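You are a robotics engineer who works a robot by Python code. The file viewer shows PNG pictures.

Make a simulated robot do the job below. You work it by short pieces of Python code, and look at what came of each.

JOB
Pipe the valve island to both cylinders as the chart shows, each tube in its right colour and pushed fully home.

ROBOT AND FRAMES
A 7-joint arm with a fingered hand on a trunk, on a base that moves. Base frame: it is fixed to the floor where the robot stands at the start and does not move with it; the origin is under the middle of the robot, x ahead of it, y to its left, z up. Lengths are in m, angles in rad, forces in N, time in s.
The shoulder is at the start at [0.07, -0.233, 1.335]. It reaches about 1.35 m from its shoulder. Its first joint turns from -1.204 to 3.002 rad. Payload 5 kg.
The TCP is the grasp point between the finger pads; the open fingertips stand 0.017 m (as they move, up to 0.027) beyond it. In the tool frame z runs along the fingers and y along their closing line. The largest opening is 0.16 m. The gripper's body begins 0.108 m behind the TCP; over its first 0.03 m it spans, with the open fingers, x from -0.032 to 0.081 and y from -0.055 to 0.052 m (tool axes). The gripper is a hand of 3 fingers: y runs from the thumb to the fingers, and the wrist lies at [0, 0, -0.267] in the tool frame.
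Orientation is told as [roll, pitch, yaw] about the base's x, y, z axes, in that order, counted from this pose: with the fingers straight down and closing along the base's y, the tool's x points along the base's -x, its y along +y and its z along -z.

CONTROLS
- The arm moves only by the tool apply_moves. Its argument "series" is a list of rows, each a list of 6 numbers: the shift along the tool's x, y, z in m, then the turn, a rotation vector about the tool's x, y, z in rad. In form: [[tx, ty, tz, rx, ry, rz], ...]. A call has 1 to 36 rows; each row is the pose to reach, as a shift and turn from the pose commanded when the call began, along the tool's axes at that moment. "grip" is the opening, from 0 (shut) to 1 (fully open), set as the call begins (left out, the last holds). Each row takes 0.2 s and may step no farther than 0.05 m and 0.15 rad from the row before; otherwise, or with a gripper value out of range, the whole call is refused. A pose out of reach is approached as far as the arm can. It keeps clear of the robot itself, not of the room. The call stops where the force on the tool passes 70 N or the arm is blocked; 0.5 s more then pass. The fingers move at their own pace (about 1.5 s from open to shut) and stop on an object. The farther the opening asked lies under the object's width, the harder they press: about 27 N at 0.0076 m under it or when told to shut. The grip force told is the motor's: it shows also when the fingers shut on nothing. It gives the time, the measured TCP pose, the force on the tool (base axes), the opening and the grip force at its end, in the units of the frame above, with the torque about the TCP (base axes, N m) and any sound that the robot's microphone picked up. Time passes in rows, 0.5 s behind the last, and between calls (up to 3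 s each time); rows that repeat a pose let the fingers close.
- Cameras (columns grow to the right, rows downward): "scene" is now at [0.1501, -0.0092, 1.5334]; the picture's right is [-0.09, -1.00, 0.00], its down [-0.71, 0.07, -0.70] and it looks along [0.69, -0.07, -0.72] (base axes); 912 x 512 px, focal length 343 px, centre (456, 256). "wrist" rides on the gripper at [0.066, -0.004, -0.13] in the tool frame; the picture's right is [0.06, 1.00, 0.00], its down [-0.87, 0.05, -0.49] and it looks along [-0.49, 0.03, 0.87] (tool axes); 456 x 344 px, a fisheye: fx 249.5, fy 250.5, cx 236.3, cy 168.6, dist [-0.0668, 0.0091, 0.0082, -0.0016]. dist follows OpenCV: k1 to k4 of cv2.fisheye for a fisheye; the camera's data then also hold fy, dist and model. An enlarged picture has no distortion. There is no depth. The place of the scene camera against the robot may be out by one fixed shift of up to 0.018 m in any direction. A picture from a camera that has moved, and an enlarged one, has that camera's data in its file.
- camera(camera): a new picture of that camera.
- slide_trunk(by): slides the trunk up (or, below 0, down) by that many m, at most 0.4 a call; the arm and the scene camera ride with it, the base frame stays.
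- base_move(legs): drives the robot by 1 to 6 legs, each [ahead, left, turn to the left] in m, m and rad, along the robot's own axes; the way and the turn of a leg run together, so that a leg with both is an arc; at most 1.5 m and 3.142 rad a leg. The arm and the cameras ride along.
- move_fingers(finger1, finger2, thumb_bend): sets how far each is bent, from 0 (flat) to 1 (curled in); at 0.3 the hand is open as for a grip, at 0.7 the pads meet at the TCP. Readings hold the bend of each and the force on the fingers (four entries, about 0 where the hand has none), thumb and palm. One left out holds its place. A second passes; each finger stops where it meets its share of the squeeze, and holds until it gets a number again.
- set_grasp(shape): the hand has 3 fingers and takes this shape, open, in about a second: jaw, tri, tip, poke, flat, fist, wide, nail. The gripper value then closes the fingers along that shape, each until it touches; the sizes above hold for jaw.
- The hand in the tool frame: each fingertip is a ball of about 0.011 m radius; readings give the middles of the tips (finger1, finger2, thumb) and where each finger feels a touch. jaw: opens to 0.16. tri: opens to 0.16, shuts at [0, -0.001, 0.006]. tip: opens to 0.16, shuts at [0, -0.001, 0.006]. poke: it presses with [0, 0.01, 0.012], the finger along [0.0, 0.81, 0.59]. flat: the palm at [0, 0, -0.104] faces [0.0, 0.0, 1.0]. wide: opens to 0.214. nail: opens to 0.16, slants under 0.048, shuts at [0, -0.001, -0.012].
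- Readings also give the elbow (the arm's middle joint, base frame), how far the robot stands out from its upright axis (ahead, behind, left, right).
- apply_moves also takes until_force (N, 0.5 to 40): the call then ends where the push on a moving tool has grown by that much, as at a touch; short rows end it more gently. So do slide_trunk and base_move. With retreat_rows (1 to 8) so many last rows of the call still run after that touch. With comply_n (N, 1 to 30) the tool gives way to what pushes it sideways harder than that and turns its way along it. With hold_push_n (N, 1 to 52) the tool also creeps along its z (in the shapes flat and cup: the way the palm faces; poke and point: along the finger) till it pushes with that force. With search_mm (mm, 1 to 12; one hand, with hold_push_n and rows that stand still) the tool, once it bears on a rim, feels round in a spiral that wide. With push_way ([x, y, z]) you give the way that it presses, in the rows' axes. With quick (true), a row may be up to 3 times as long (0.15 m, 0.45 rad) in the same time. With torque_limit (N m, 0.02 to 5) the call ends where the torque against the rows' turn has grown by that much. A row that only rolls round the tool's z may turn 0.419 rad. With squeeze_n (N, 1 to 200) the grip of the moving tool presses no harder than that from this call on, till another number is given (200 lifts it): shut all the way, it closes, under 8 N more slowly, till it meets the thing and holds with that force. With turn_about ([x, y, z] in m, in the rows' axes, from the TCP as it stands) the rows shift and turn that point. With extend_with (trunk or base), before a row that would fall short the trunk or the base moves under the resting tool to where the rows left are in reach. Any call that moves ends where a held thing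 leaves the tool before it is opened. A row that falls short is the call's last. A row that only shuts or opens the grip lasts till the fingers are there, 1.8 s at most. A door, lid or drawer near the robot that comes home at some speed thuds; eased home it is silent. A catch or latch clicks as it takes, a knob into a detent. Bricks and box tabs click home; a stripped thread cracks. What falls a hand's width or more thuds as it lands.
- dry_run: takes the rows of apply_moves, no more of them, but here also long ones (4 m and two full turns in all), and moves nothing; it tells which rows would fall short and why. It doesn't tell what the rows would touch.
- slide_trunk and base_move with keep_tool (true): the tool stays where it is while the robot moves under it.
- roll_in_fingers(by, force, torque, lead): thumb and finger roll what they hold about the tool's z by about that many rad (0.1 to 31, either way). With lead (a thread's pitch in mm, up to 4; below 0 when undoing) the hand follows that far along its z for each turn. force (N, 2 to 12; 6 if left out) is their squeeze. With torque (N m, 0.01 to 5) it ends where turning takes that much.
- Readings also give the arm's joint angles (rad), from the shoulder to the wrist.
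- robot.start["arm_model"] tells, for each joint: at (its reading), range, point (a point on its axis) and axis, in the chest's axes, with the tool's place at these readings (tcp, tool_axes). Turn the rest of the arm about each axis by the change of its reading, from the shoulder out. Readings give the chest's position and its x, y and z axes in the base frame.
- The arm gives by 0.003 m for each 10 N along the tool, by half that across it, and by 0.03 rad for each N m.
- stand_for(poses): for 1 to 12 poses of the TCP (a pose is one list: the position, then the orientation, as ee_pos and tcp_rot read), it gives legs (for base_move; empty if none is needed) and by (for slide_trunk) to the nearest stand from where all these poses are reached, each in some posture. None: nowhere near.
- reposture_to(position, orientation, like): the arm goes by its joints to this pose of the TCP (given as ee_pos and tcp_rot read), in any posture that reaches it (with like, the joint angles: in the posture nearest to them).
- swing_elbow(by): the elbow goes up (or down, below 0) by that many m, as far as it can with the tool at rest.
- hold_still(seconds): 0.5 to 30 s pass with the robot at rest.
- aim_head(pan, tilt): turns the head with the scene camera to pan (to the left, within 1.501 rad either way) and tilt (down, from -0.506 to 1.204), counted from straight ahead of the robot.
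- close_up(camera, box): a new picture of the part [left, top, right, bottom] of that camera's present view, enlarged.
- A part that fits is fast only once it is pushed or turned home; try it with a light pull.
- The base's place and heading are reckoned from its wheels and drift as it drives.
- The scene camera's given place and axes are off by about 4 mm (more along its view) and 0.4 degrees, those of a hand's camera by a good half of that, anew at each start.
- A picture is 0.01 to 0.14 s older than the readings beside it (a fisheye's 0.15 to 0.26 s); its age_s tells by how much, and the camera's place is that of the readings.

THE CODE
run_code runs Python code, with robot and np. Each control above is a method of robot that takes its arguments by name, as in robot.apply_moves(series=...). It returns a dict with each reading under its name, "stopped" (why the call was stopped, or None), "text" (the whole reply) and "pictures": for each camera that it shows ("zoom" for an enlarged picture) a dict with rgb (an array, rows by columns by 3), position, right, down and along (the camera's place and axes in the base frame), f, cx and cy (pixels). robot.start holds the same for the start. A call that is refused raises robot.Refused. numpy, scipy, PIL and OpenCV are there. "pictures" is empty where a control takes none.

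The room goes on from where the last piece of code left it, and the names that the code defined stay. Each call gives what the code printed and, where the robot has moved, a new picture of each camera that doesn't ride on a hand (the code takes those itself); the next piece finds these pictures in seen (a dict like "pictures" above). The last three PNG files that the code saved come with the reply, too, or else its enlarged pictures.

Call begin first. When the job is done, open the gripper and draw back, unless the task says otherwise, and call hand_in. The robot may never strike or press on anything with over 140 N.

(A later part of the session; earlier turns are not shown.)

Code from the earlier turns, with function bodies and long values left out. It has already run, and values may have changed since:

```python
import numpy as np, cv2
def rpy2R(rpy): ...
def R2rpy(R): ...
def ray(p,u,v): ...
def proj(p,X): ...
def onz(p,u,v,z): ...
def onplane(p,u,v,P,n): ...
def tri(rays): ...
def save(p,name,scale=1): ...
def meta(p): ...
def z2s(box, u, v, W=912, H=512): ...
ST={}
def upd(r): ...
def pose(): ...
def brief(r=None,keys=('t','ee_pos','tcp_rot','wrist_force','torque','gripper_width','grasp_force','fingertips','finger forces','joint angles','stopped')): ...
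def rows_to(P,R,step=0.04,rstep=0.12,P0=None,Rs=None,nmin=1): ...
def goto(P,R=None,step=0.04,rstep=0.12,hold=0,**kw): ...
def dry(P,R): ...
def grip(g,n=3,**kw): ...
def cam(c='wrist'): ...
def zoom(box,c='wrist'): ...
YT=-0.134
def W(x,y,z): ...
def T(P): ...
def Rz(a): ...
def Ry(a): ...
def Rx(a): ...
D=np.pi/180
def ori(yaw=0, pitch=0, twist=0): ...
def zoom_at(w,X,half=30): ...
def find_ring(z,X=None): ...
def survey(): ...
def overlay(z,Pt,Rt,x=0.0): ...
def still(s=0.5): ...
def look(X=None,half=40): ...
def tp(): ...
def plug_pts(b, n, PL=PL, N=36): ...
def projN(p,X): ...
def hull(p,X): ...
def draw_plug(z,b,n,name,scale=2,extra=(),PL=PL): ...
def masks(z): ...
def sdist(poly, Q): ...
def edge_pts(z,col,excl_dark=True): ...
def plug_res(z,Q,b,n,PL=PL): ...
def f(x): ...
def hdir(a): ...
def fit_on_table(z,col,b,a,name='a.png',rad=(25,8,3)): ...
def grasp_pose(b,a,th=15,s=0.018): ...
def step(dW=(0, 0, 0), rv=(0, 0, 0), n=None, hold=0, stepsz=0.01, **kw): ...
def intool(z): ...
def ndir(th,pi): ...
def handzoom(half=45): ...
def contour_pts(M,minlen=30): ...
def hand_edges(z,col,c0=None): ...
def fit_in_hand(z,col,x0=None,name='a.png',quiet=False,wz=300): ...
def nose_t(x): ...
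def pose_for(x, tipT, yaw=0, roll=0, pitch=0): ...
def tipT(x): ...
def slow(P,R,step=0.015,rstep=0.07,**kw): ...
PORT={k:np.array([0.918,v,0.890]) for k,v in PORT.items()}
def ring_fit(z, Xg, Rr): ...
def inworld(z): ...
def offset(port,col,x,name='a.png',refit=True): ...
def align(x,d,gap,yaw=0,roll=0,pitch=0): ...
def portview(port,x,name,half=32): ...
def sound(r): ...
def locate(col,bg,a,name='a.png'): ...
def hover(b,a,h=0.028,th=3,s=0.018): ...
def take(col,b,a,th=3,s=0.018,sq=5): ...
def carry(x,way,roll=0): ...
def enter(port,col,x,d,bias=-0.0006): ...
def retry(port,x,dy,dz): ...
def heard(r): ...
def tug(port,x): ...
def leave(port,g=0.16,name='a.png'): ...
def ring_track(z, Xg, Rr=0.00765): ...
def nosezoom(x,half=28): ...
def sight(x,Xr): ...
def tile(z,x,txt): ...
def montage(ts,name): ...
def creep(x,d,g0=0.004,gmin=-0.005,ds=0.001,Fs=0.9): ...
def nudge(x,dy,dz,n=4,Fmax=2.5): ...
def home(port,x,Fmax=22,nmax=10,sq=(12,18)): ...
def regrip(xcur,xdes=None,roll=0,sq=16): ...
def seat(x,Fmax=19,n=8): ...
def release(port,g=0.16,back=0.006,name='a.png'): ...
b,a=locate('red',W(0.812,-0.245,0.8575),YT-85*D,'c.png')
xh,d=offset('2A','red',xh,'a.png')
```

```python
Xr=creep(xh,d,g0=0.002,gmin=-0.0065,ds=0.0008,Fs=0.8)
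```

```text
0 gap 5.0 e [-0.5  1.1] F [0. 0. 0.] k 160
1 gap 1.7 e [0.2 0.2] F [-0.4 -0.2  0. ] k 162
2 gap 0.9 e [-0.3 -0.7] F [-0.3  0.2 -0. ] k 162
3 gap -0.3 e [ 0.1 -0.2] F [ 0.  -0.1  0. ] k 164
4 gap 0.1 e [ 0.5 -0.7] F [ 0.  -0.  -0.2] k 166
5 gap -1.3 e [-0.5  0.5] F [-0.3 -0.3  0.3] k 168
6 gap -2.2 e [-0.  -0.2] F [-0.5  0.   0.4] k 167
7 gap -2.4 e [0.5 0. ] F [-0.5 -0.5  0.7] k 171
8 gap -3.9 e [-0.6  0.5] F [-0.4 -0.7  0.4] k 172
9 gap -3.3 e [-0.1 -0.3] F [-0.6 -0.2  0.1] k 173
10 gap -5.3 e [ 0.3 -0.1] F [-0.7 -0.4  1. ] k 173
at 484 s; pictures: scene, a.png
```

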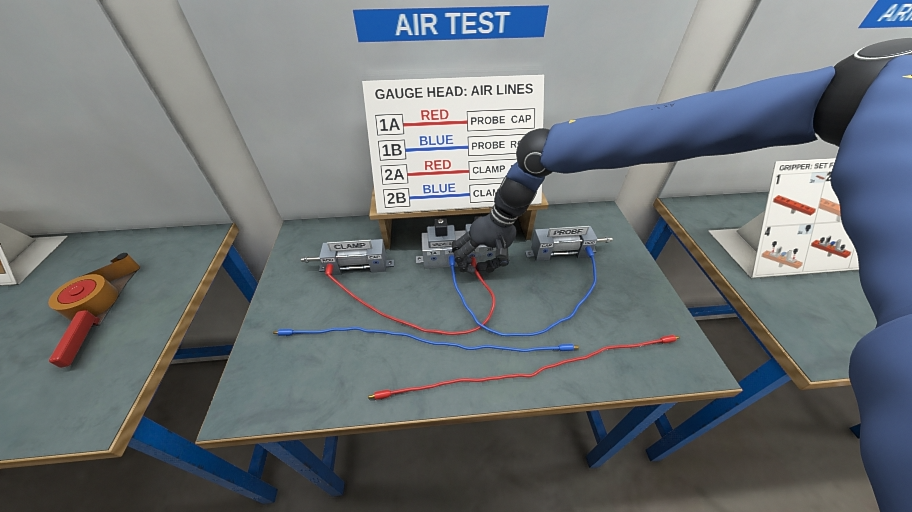

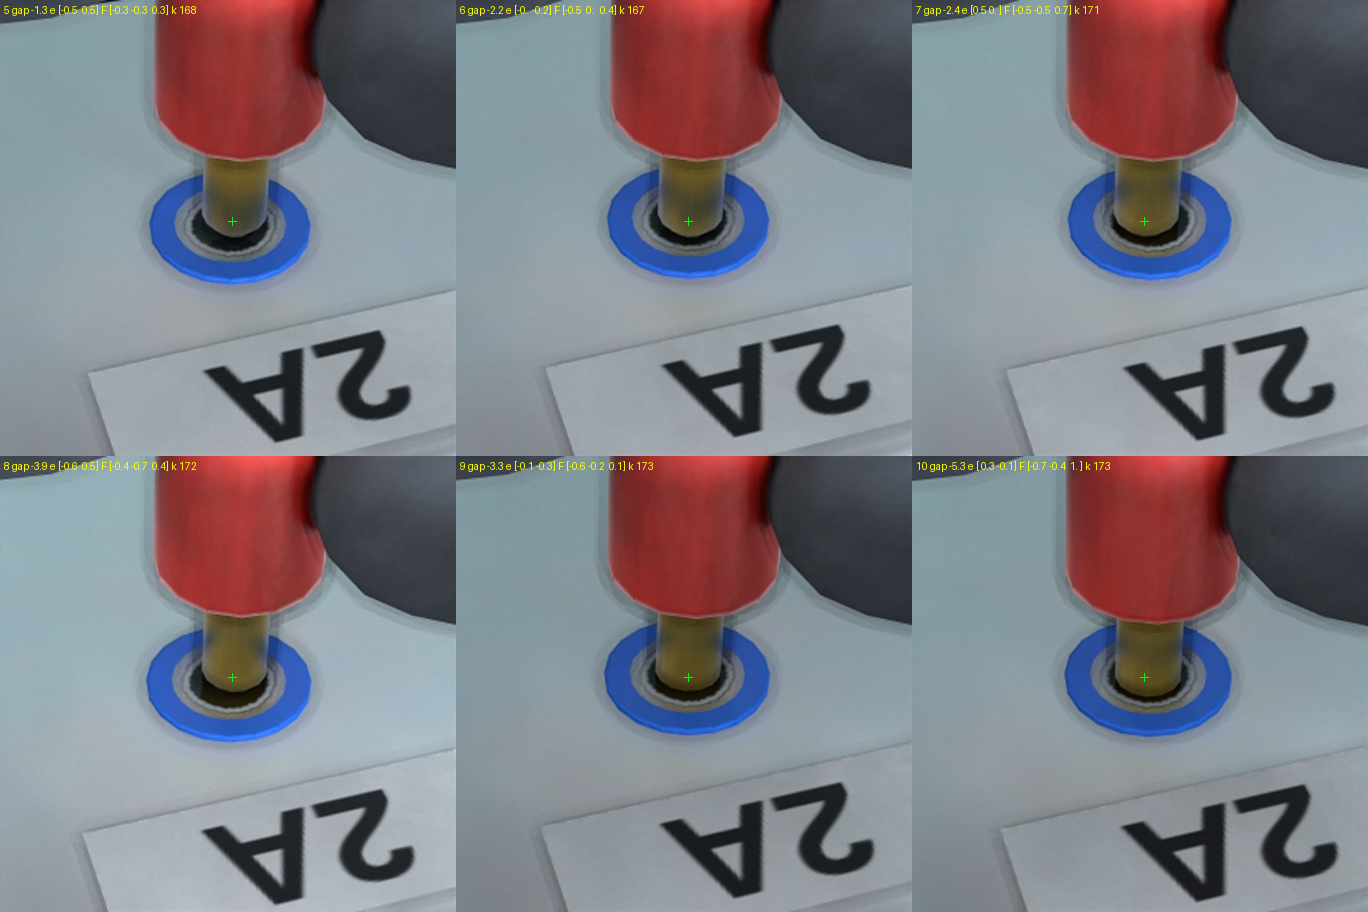

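```python
nudge(xh,-0.0001,0.0008,n=3)
import shutil; shutil.copy('a.png','c.png')
```

```text
0 adv -0.1 F [-1.6 -0.2  0.5]
1 adv 0.6 F [-2.6 -0.5  0.4]
at 487 s; pictures: scene, a.png, c.png
```

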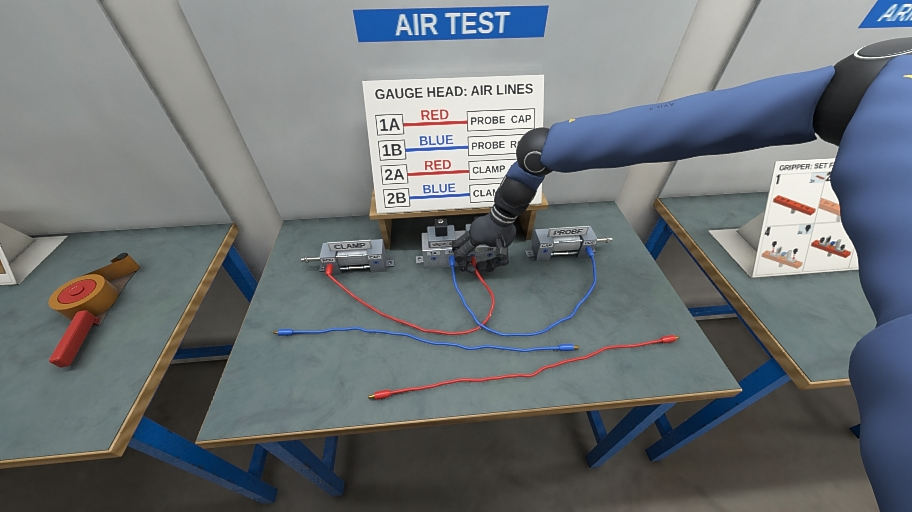

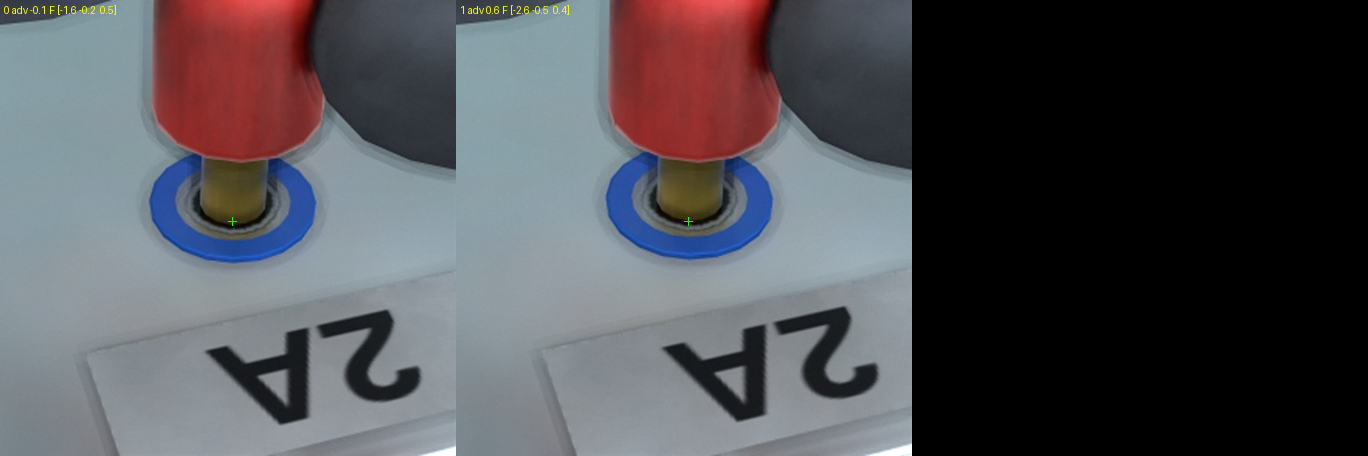

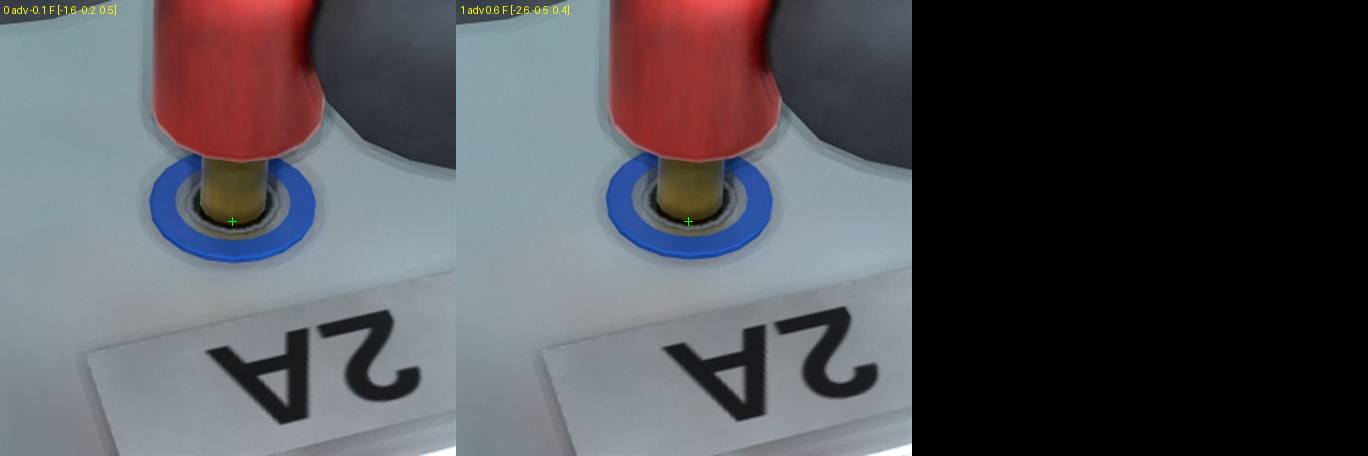

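```python
snap=home('2A',xh,nmax=7,Fmax=18,sq=(10,15)); shutil.copy('a.png','c.png')
if snap: seat(xh,Fmax=15,n=5)
```

```text
0 4.4 F [-2.9 -0.3  1. ] [0.1, 4.9, 0.1, 0.1, 9.3, 0.0] []
1 3.7 F [-4.7 -0.1  0.6] [0.3, 7.9, 0.1, 0.0, 13.8, 0.0] []
2 6.2 F [-10.4  -0.2   2.2] [0.7, 8.4, 0.1, 0.0, 14.3, 0.0] []
3 6.8 F [-12.4  -0.5   2. ] [0.9, 8.2, 0.0, 0.0, 14.5, 0.1] []
4 10.2 F [-10.1  -0.9   0.9] [0.7, 8.4, 0.1, 0.0, 15.3, 0.1] ['heard: snap']
[[0.0064, 0.0037, -0.0101], [-0.0152, 0.0055, -0.01], [-0.0003, -0.0075, -0.0105]]
0 0.5 F [-12.9  -1.3   2.7] [0.9, 9.3, 0.0, 0.0, 15.6, 0.1] []
1 0.8 F [-16.2  -1.2   1.4] [1.2, 9.8, 0.1, 0.0, 15.3, 0.0] []
[[0.007, 0.0031, -0.0103], [-0.0144, 0.0047, -0.0096], [0.0, -0.0077, -0.0111]]
at 495 s; pictures: scene, c.png, a.png
```

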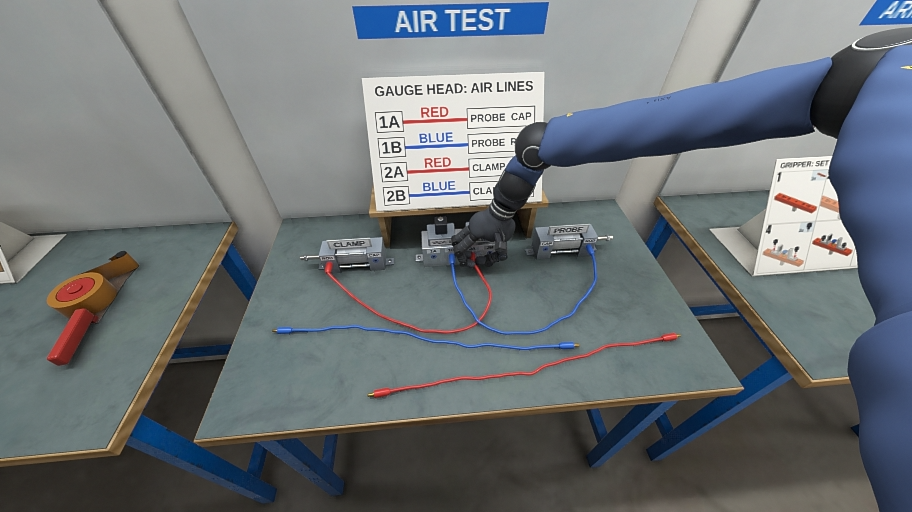

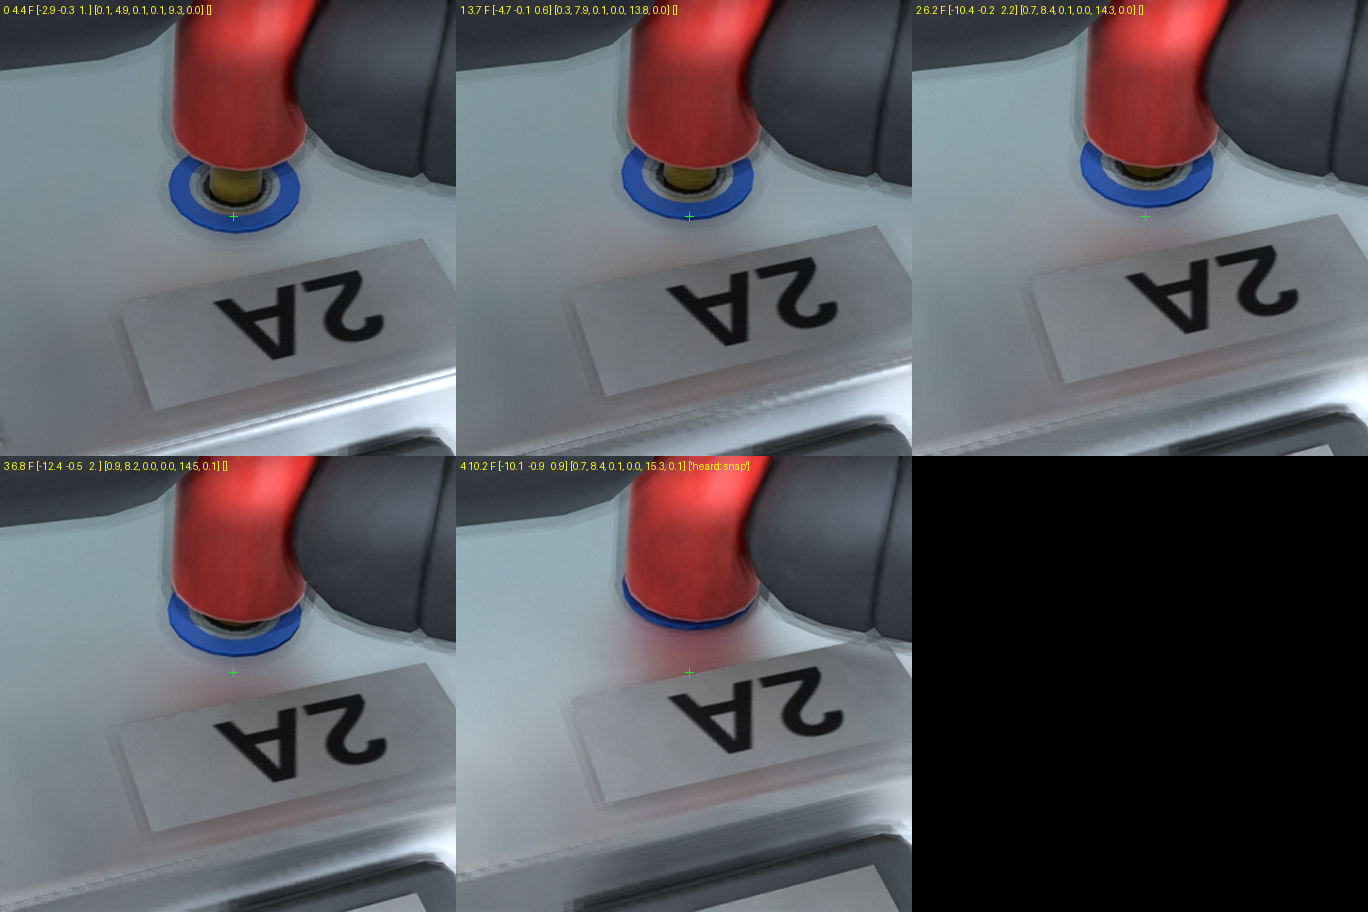

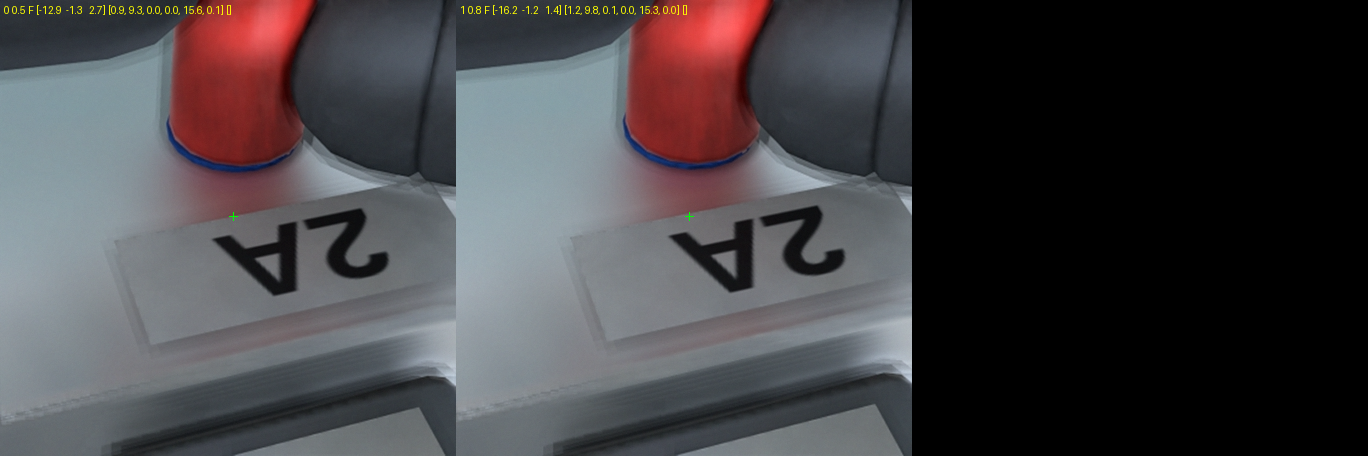

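```python
def pull(x):
    for i in range(12):
        r=step((-0.0015,0,0),n=1,hold=2); F=T(r['mean force'])
        if F[0]>4.0: break
    print('pull',F,tipT(x)[0],heard(r)); step((0.0012,0,0),n=1,hold=2); return F[0]>4
def release(port,g=0.15,name='a.png'):
    F=T(ST['r'].get('mean force',ST['r']['wrist_force']))
    if F[0]<-3: step((F[0]*0.0004,0,0),n=2,hold=1)
    r=grip(g,5); print('open F',r['wrist_force'],r['finger forces'])
    up=-T(pose()[1][:,2]); up[0]=0; up/=np.linalg.norm(up)
    r=step(0.016*up+[-0.003,0,0],stepsz=0.004,until_force=5)
    if r['stopped']: return
    r=step(0.055*up+[-0.005,0,0],stepsz=0.015,hold=1); still()
    z=look(W(*PORT[port])+[-0.01,0,0],30); save(z,name,2)
print(tipT(xh)[0]); pull(xh); release('2A')
r=goto(W(0.78,0.2,1.0),ori(30,0))
r=goto(W(0.745,0.46,0.94),ori(90,0),grip=0.17,hold=1); still(); brief()
w=cam(); save(w,'b.png',2)
b,a=locate('blue',W(0.747,0.49,0.8575),YT+88*D,'c.png')
```

```text
[0.9371 0.0105 0.886 ]
pull [ 5.2728 -0.1166  1.17  ] [0.9357 0.0095 0.8876] []
open F [-1.4, -0.4, -0.3] [0.0, 0.1, 0.0, 0.0, 0.0, 0.0]
t=509.5 | ee_pos=[0.8017, 0.3557, 0.9379] | tcp_rot=[0.002, 0.008, 1.441] | wrist_force=[0.0, 0.8, 0.1] | torque=[-0.01, 0.0, 0.02] | gripper_width=0.0274 | grasp_force=0.1 | fingertips=[[0.015, 0.0241, -0.0123], [-0.0144, 0.0242, -0.0119], [0.0002, -0.0267, -0.0131]] | finger forces=[0.0, 0.0, 0.0, 0.0, 0.0, 0.0] | joint angles=[1.878, -0.276, -2.058, 1.567, -1.007, 0.298, 0.279] | stopped=None
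plug [0.7503 0.4848 0.8575] dir 86.9 rms 0.45 483
at 510 s; pictures: scene, a.png, b.png, c.png
```

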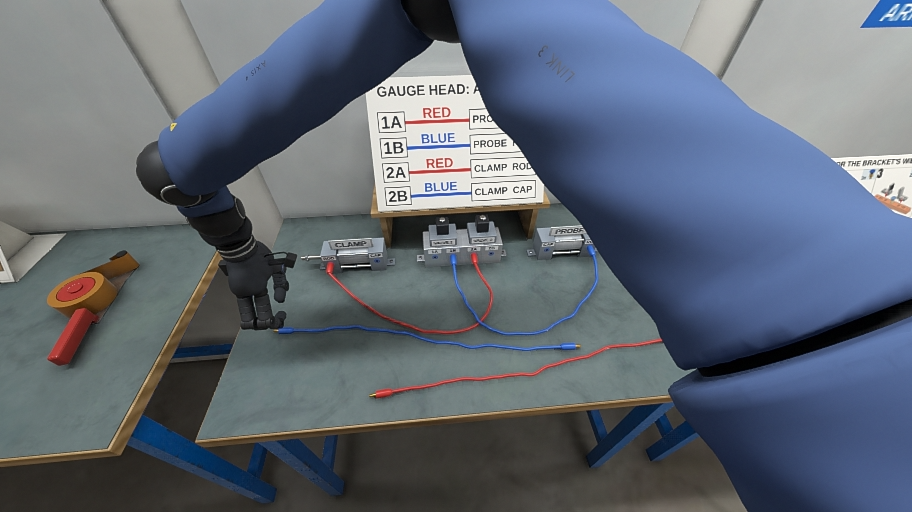

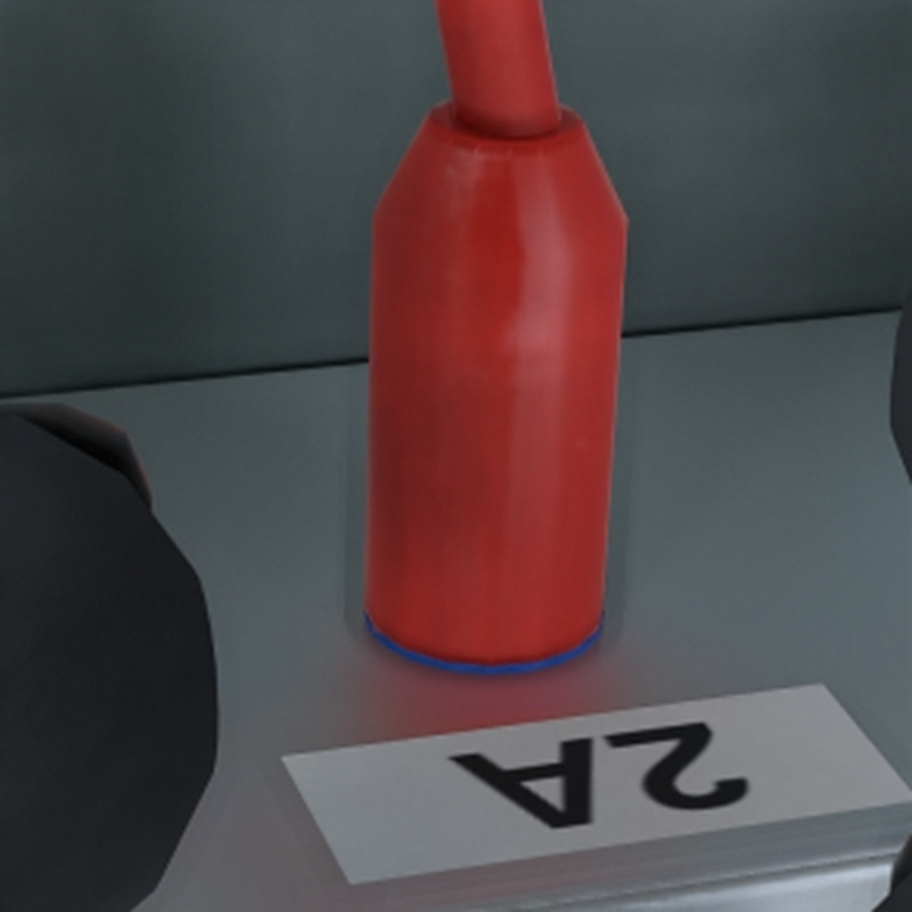

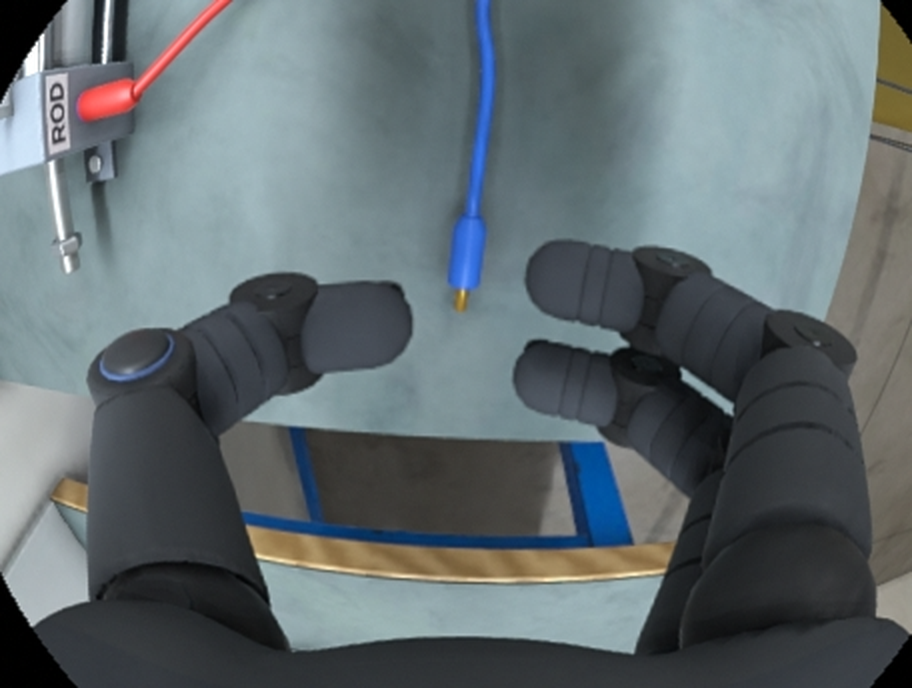

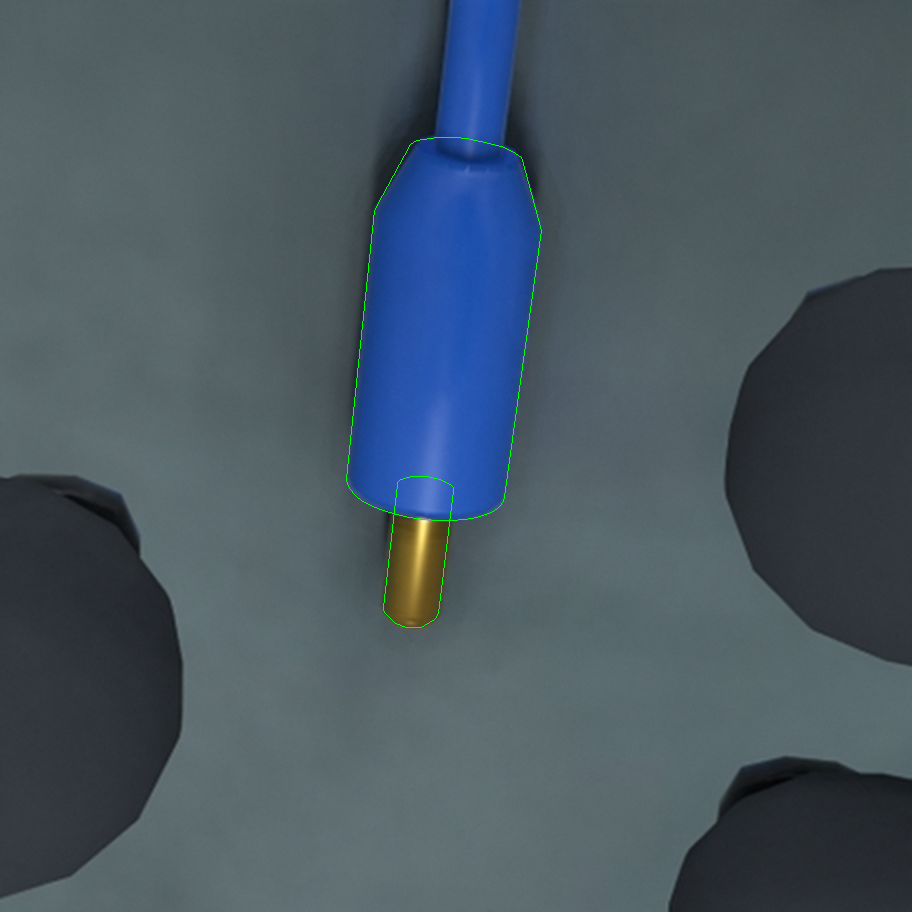

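```python
hover(b,a,th=0,s=0.0172); xh=take('blue',b,a,th=0,s=0.0172)
```

```text
plug [0.7502 0.4845 0.8575] dir 86.8 rms 0.65 582
corr [ 0.0002  0.0003 -0.0272]
STOPPED stopped in row 13: the force on the tool changed by as much as was asked; the commanded pose now lies on the row's line, as far along as the tool got
down at [0.7479 0.4598 0.8496] [None, [-0.0161, 0.0192, -0.0008], None]
t=518.6 | ee_pos=[0.8023, 0.3556, 0.8496] | tcp_rot=[-0.001, 0.001, 1.379] | wrist_force=[0.5, -1.7, 3.5] | torque=[-0.03, 0.0, 0.01] | gripper_width=0.0064 | grasp_force=4.8 | fingertips=[[0.0153, 0.0071, -0.0123], [-0.0157, 0.0162, -0.0121], [0.0006, -0.0185, -0.0132]] | finger forces=[2.8, 2.1, 0.0, 0.0, 5.3, 0.1] | joint angles=[1.724, -0.286, -2.091, 1.499, -1.019, 0.182, 0.284] | stopped=None
[[0.0148, 0.0072, -0.0027], [-0.0156, 0.0084, -0.0096], [0.0002, -0.0096, -0.0111]]
in hand b(mm) [-22.6  -1.5 -11. ] twist -6.3 nose down -0.2 inl 150 / 159 47 / 59
t=521.4 | ee_pos=[0.8031, 0.3565, 0.8878] | tcp_rot=[-0.001, 0.0, 1.379] | wrist_force=[0.1, -0.3, 0.1] | torque=[-0.03, 0.01, -0.01] | gripper_width=0.006 | grasp_force=4.8 | fingertips=[[0.015, 0.0069, -0.0118], [-0.0157, 0.0162, -0.0121], [-0.0001, -0.0179, -0.0136]] | finger forces=[0.2, 2.2, 0.0, 0.0, 5.3, 0.1] | joint angles=[1.768, -0.271, -2.049, 1.527, -1.049, 0.206, 0.293] | stopped=None
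[None, [-0.0149, 0.0076, -0.0101], [-0.0004, -0.0089, -0.0117]]
in hand b(mm) [-23.5  -1.6  -9.8] twist -5.8 nose down -0.6 inl 144 / 157 54 / 60
at 521 s; pictures: scene, a.png, b.png
```

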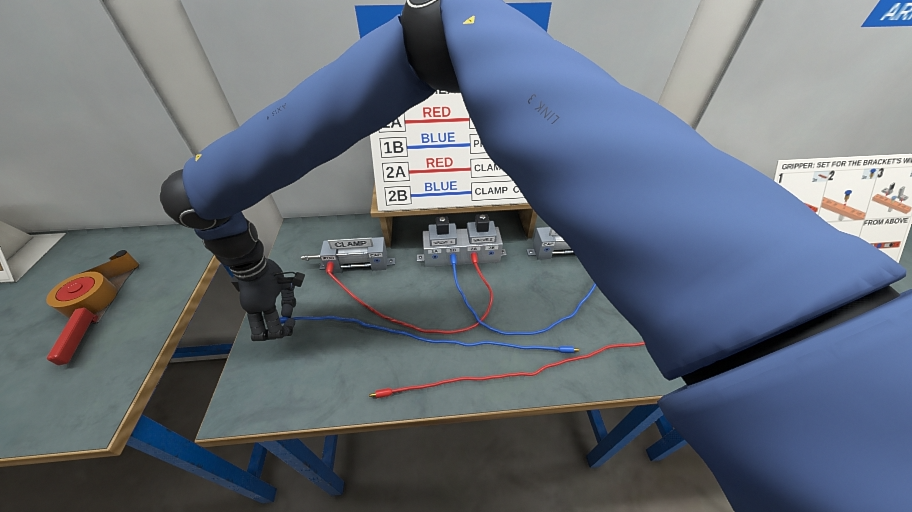

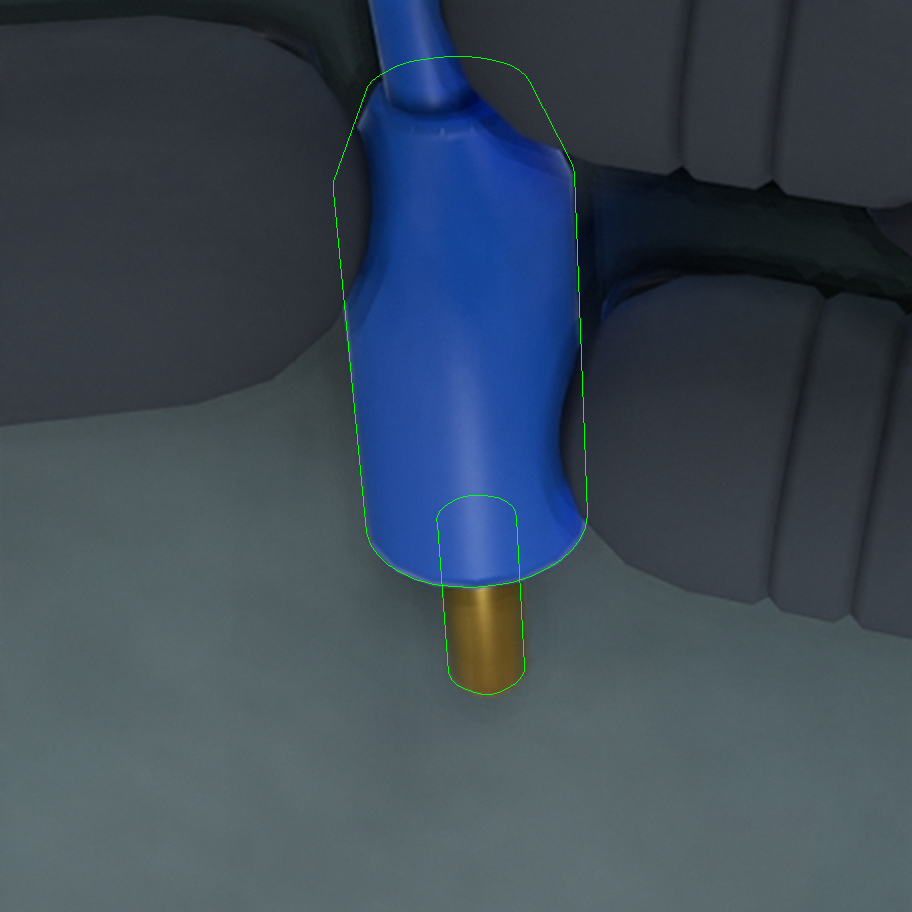

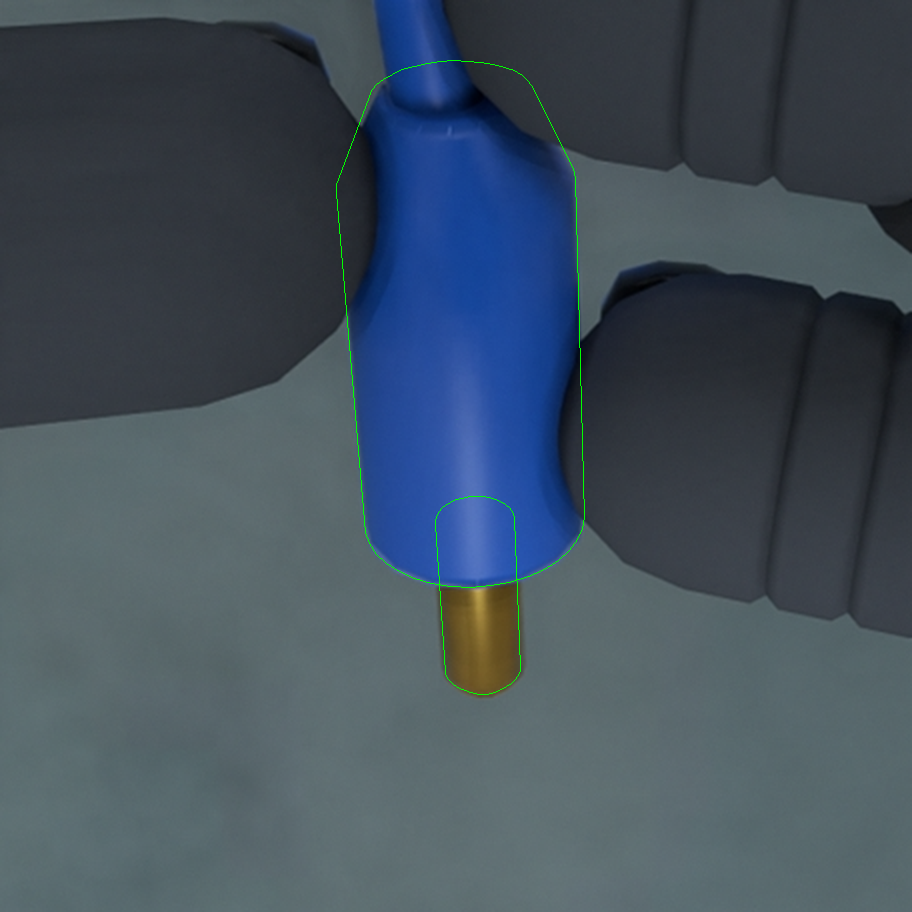

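```python
ok=carry(xh,[((0.76,0.44,0.91),50),((0.79,0.33,0.91),15),((0.84,0.275,0.905),0),((0.875,0.267,0.895),0)])
if ok:
    xh,d=offset('cCAP','blue',xh,None)
    align(xh,d+[0,0,0.003],0.018); xh,d=offset('cCAP','blue',xh,'a.png')
    save(cam(),'b.png',2)
```

```text
t=530.7 | ee_pos=[0.8651, 0.1556, 0.8848] | tcp_rot=[0.003, 0.013, -0.232] | wrist_force=[-0.4, 0.0, -0.6] | torque=[-0.04, 0.01, -0.02] | gripper_width=0.0059 | grasp_force=5.4 | fingertips=[[0.015, 0.0069, -0.0118], [-0.0157, 0.0162, -0.0121], [-0.0002, -0.0182, -0.0132]] | finger forces=[0.4, 2.5, 0.0, 0.0, 5.3, 0.0] | joint angles=[1.688, 0.089, -1.979, 1.642, -1.162, 0.098, 1.648] | stopped=None
[[0.0075, 0.002, -0.0096], [-0.0162, 0.0069, -0.0105], [0.0003, -0.0099, -0.011]]
in hand b(mm) [-25.5  -1.5  -7.2] twist -6.3 nose down -0.9 inl 119 / 147 43 / 59
ring [0.9198 0.2663 0.8911] sd 0.049 nose->ring mm [44.   0.5 -0.6] axis yaw,up 0.7 0.2
in hand b(mm) [-23.8  -1.4  -9.1] twist -6.3 nose down -0.9 inl 121 / 144 55 / 59
ring [0.9203 0.2657 0.8912] sd 0.059 nose->ring mm [18.9 -1.  -5. ] axis yaw,up -0.3 -0.0
at 533 s; pictures: scene, a.png, b.png
```

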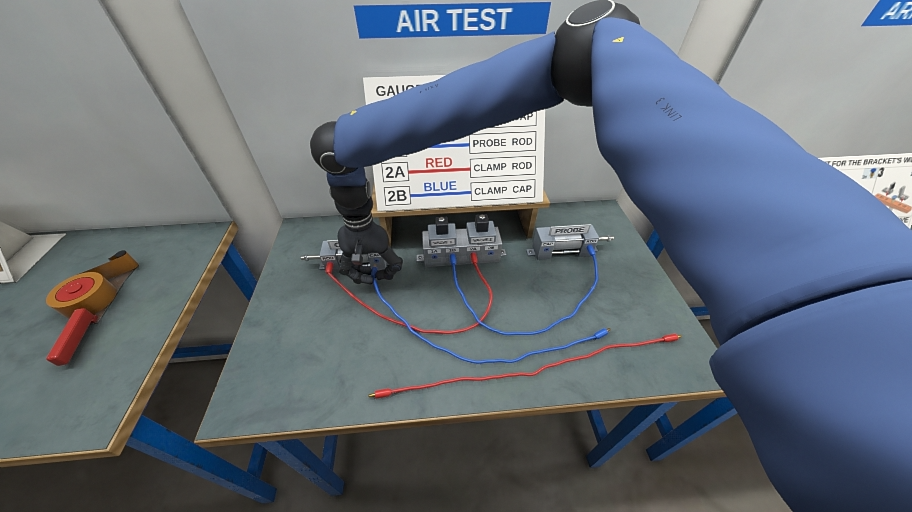

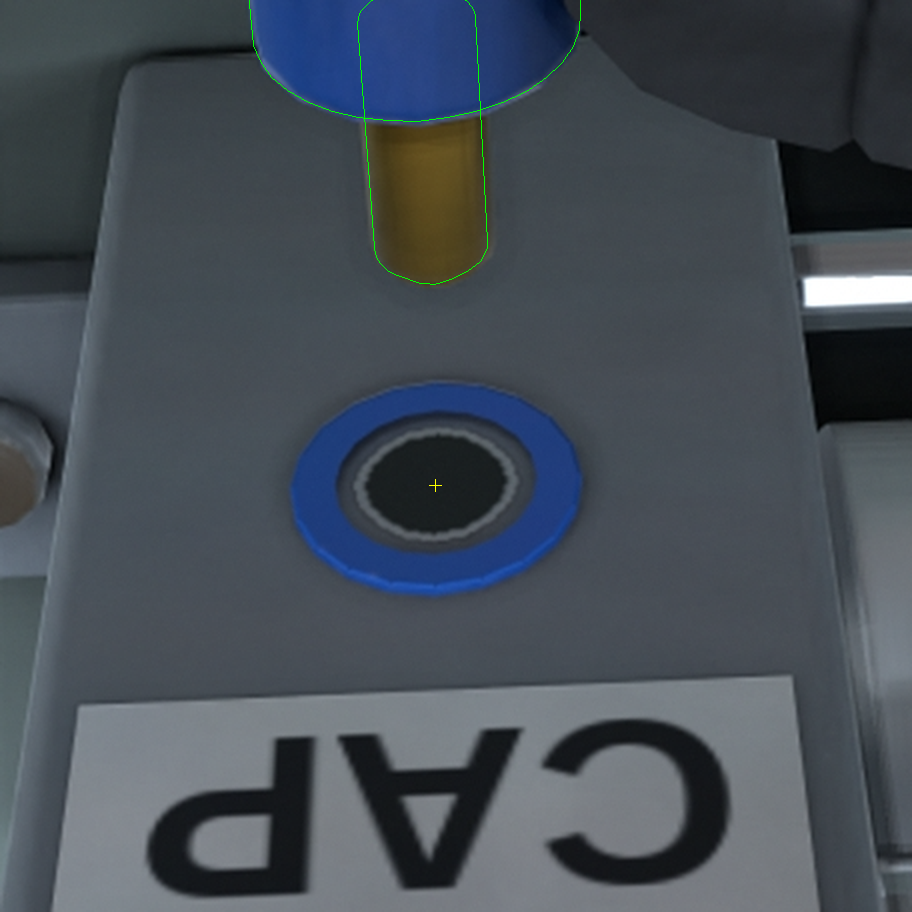

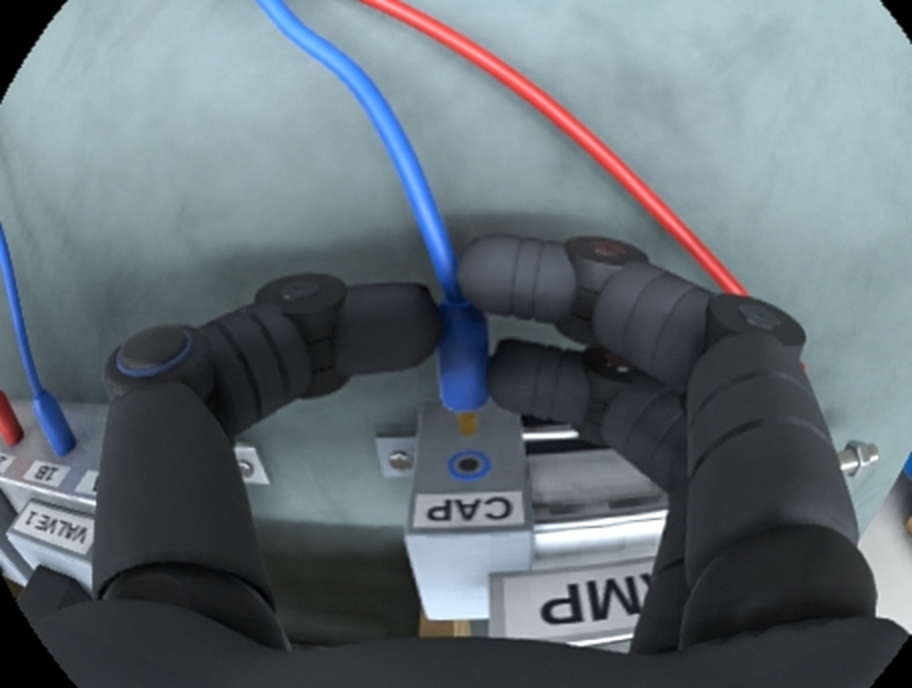

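```python
Xr=creep(xh,d,g0=0.003,gmin=-0.0025,ds=0.0008,Fs=0.8)
```

```text
0 gap 6.2 e [ 0.6 -0. ] F [0. 0. 0.] k 159
1 gap 5.0 e [ 0.1 -0.7] F [-0.1 -0.6  0.2] k 162
2 gap 2.7 e [-0.3  0.7] F [-0.1 -0.2  0. ] k 167
3 gap 1.8 e [ 0.5 -0.3] F [-0.5 -0.3 -0.1] k 167
4 gap 1.3 e [-0.1  0.7] F [ 0.1 -0.2 -0.1] k 169
5 gap 0.4 e [-0.3 -0.4] F [-0.3 -0.4 -0.1] k 171
6 gap 0.5 e [-0.5 -0.4] F [-1.6 -0.1  0.3] k 174
at 544 s; pictures: scene, a.png
```

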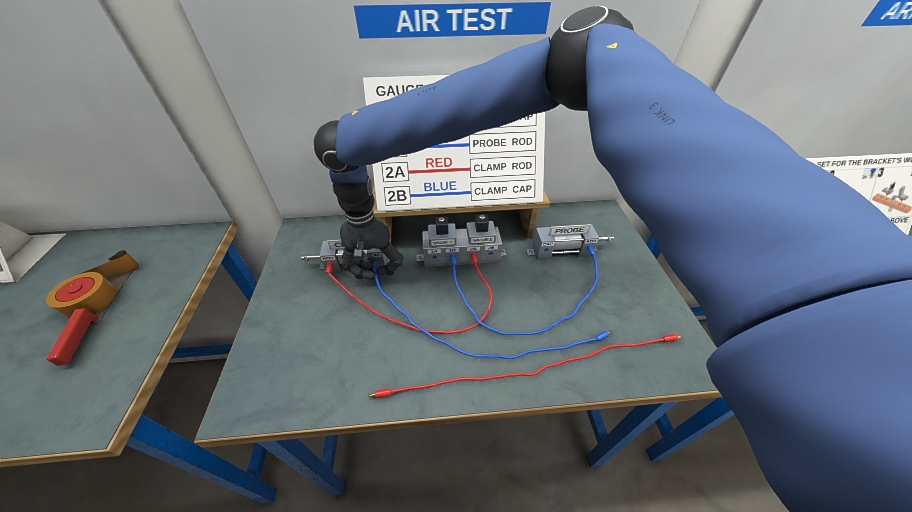

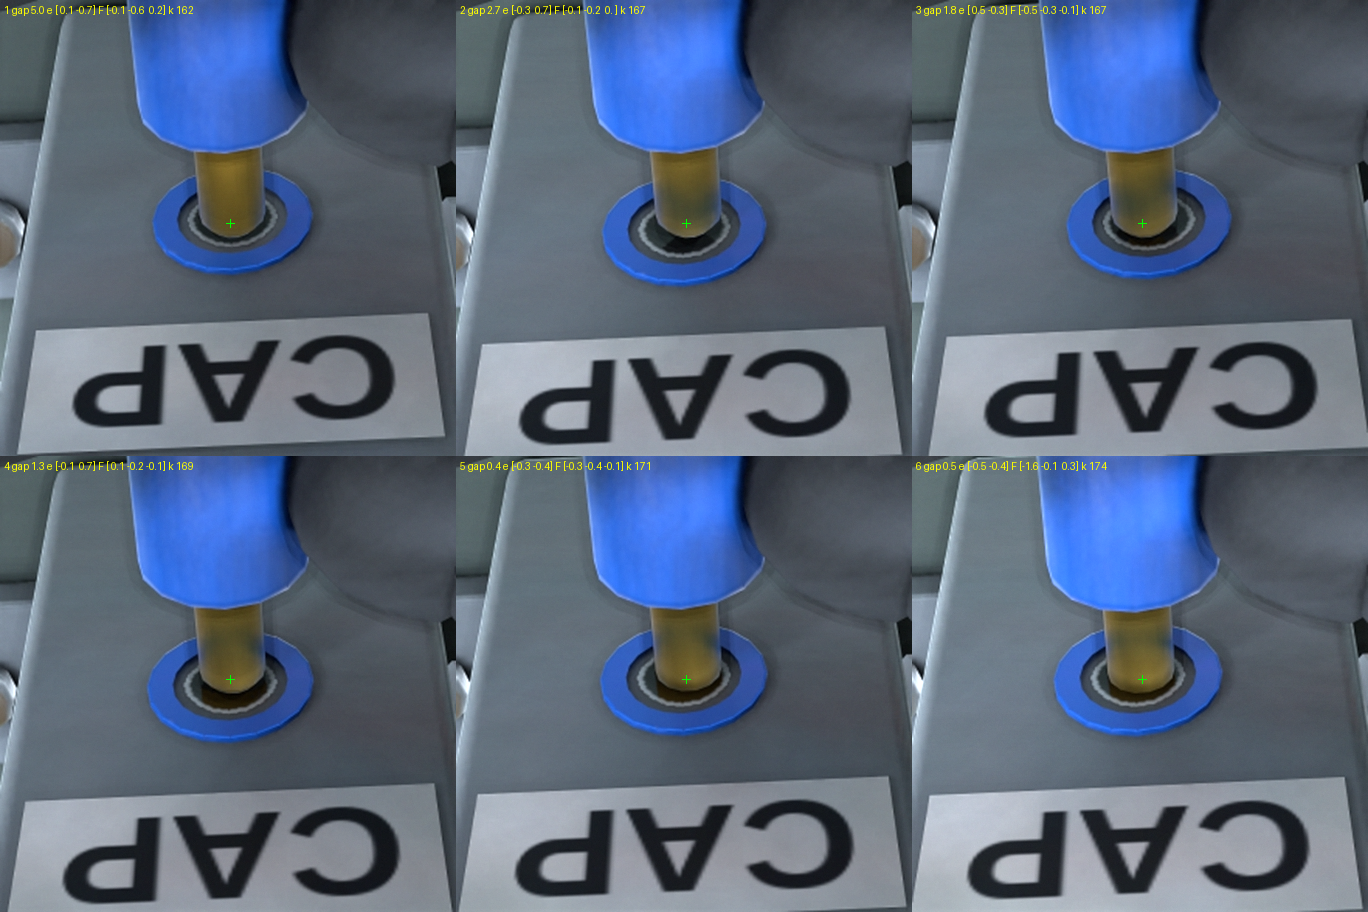

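```python
nudge(xh,-0.0003,0.0004,n=3,Fmax=2.8); shutil.copy('a.png','c.png')
```

```text
0 adv 2.2 F [-0.9 -0.1  0.8]
1 adv 3.1 F [-1.8 -0.1  0.4]
2 adv 3.8 F [-2.7 -0.4  0.3]
at 548 s; pictures: scene, a.png, c.png
```

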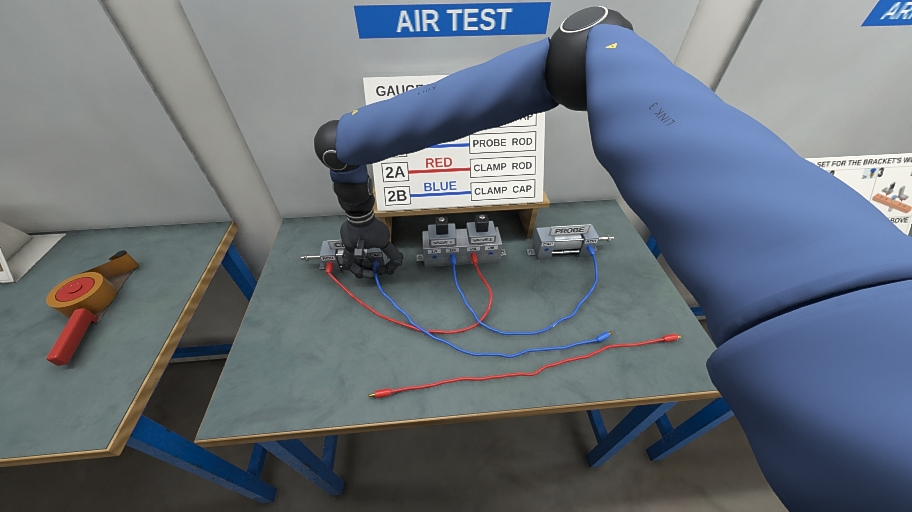

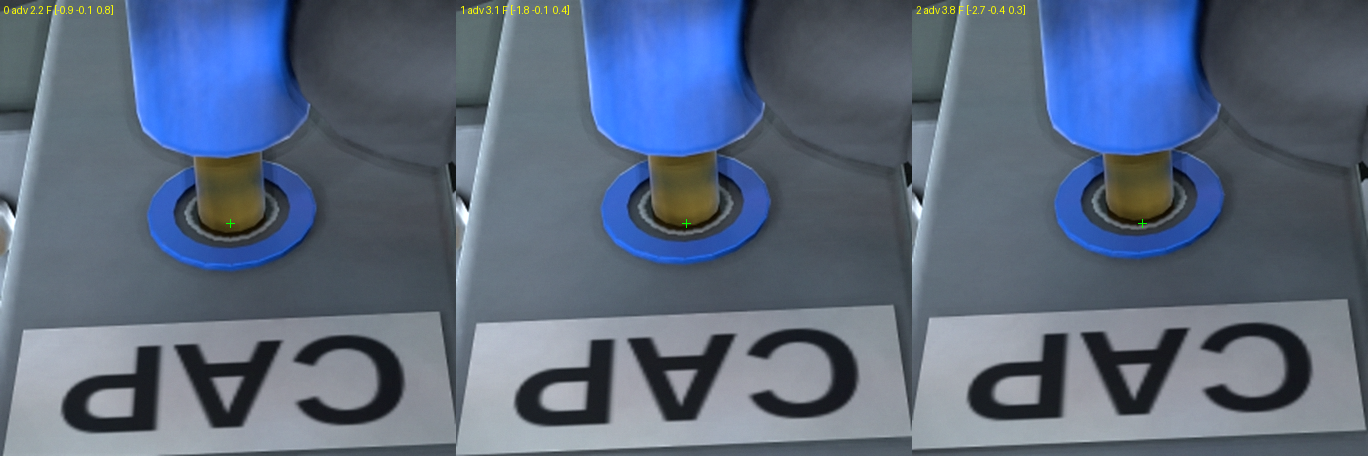

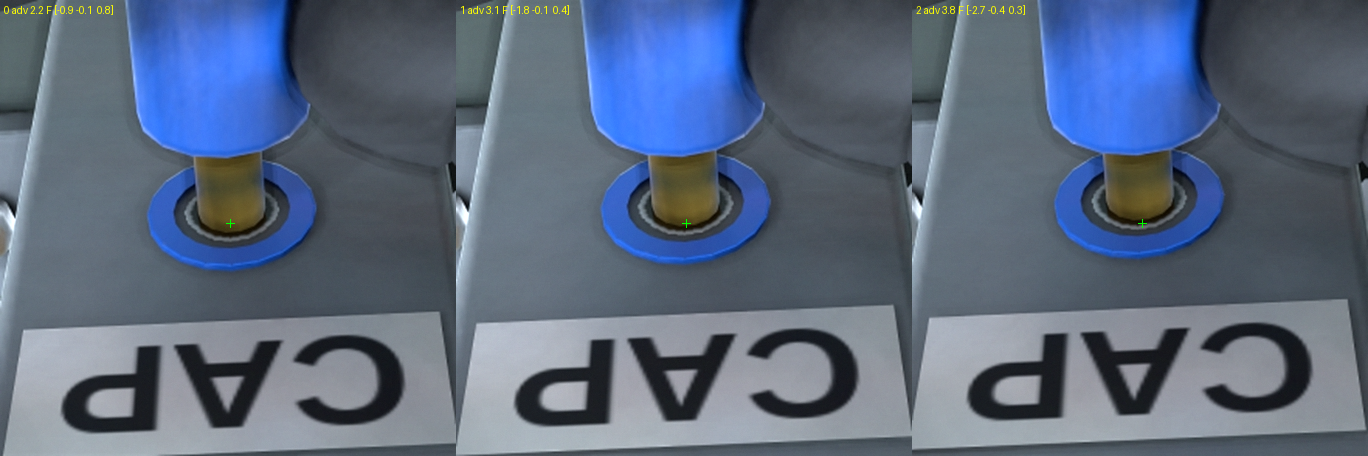

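```python
snap=home('cCAP',xh,nmax=7,Fmax=18,sq=(10,15)); shutil.copy('a.png','c.png')
if snap: seat(xh,Fmax=15,n=5)
```

```text
0 2.0 F [-2.9  0.9  1. ] [0.8, 5.6, 0.0, 0.0, 9.5, 0.1] []
1 2.9 F [-9.   0.8  1. ] [2.4, 8.2, 0.0, 0.0, 14.4, 0.0] []
2 5.3 F [-12.7   0.7   1.6] [3.2, 7.9, 0.0, 0.1, 15.2, 0.0] []
3 7.1 F [-16.3  -0.    2.8] [3.9, 8.1, 0.0, 0.0, 15.8, 0.1] []
4 8.3 F [-16.4   1.3   1.8] [3.3, 13.4, 0.0, 0.0, 15.3, 0.1] []
5 8.9 F [-20.   -0.3   2.2] [2.8, 17.9, 0.0, 0.0, 15.8, 0.1] ['heard: snap']
[[0.0075, 0.0028, -0.0094], [-0.0179, 0.01, -0.0112], [0.0003, -0.0085, -0.011]]
0 0.3 F [-22.4   0.8   2.9] [2.9, 20.9, 0.1, 0.0, 15.8, 0.0] []
[[0.007, 0.0019, -0.0089], [-0.0191, 0.0107, -0.0128], [0.0018, -0.0084, -0.0115]]
at 556 s; pictures: scene, c.png, a.png
```

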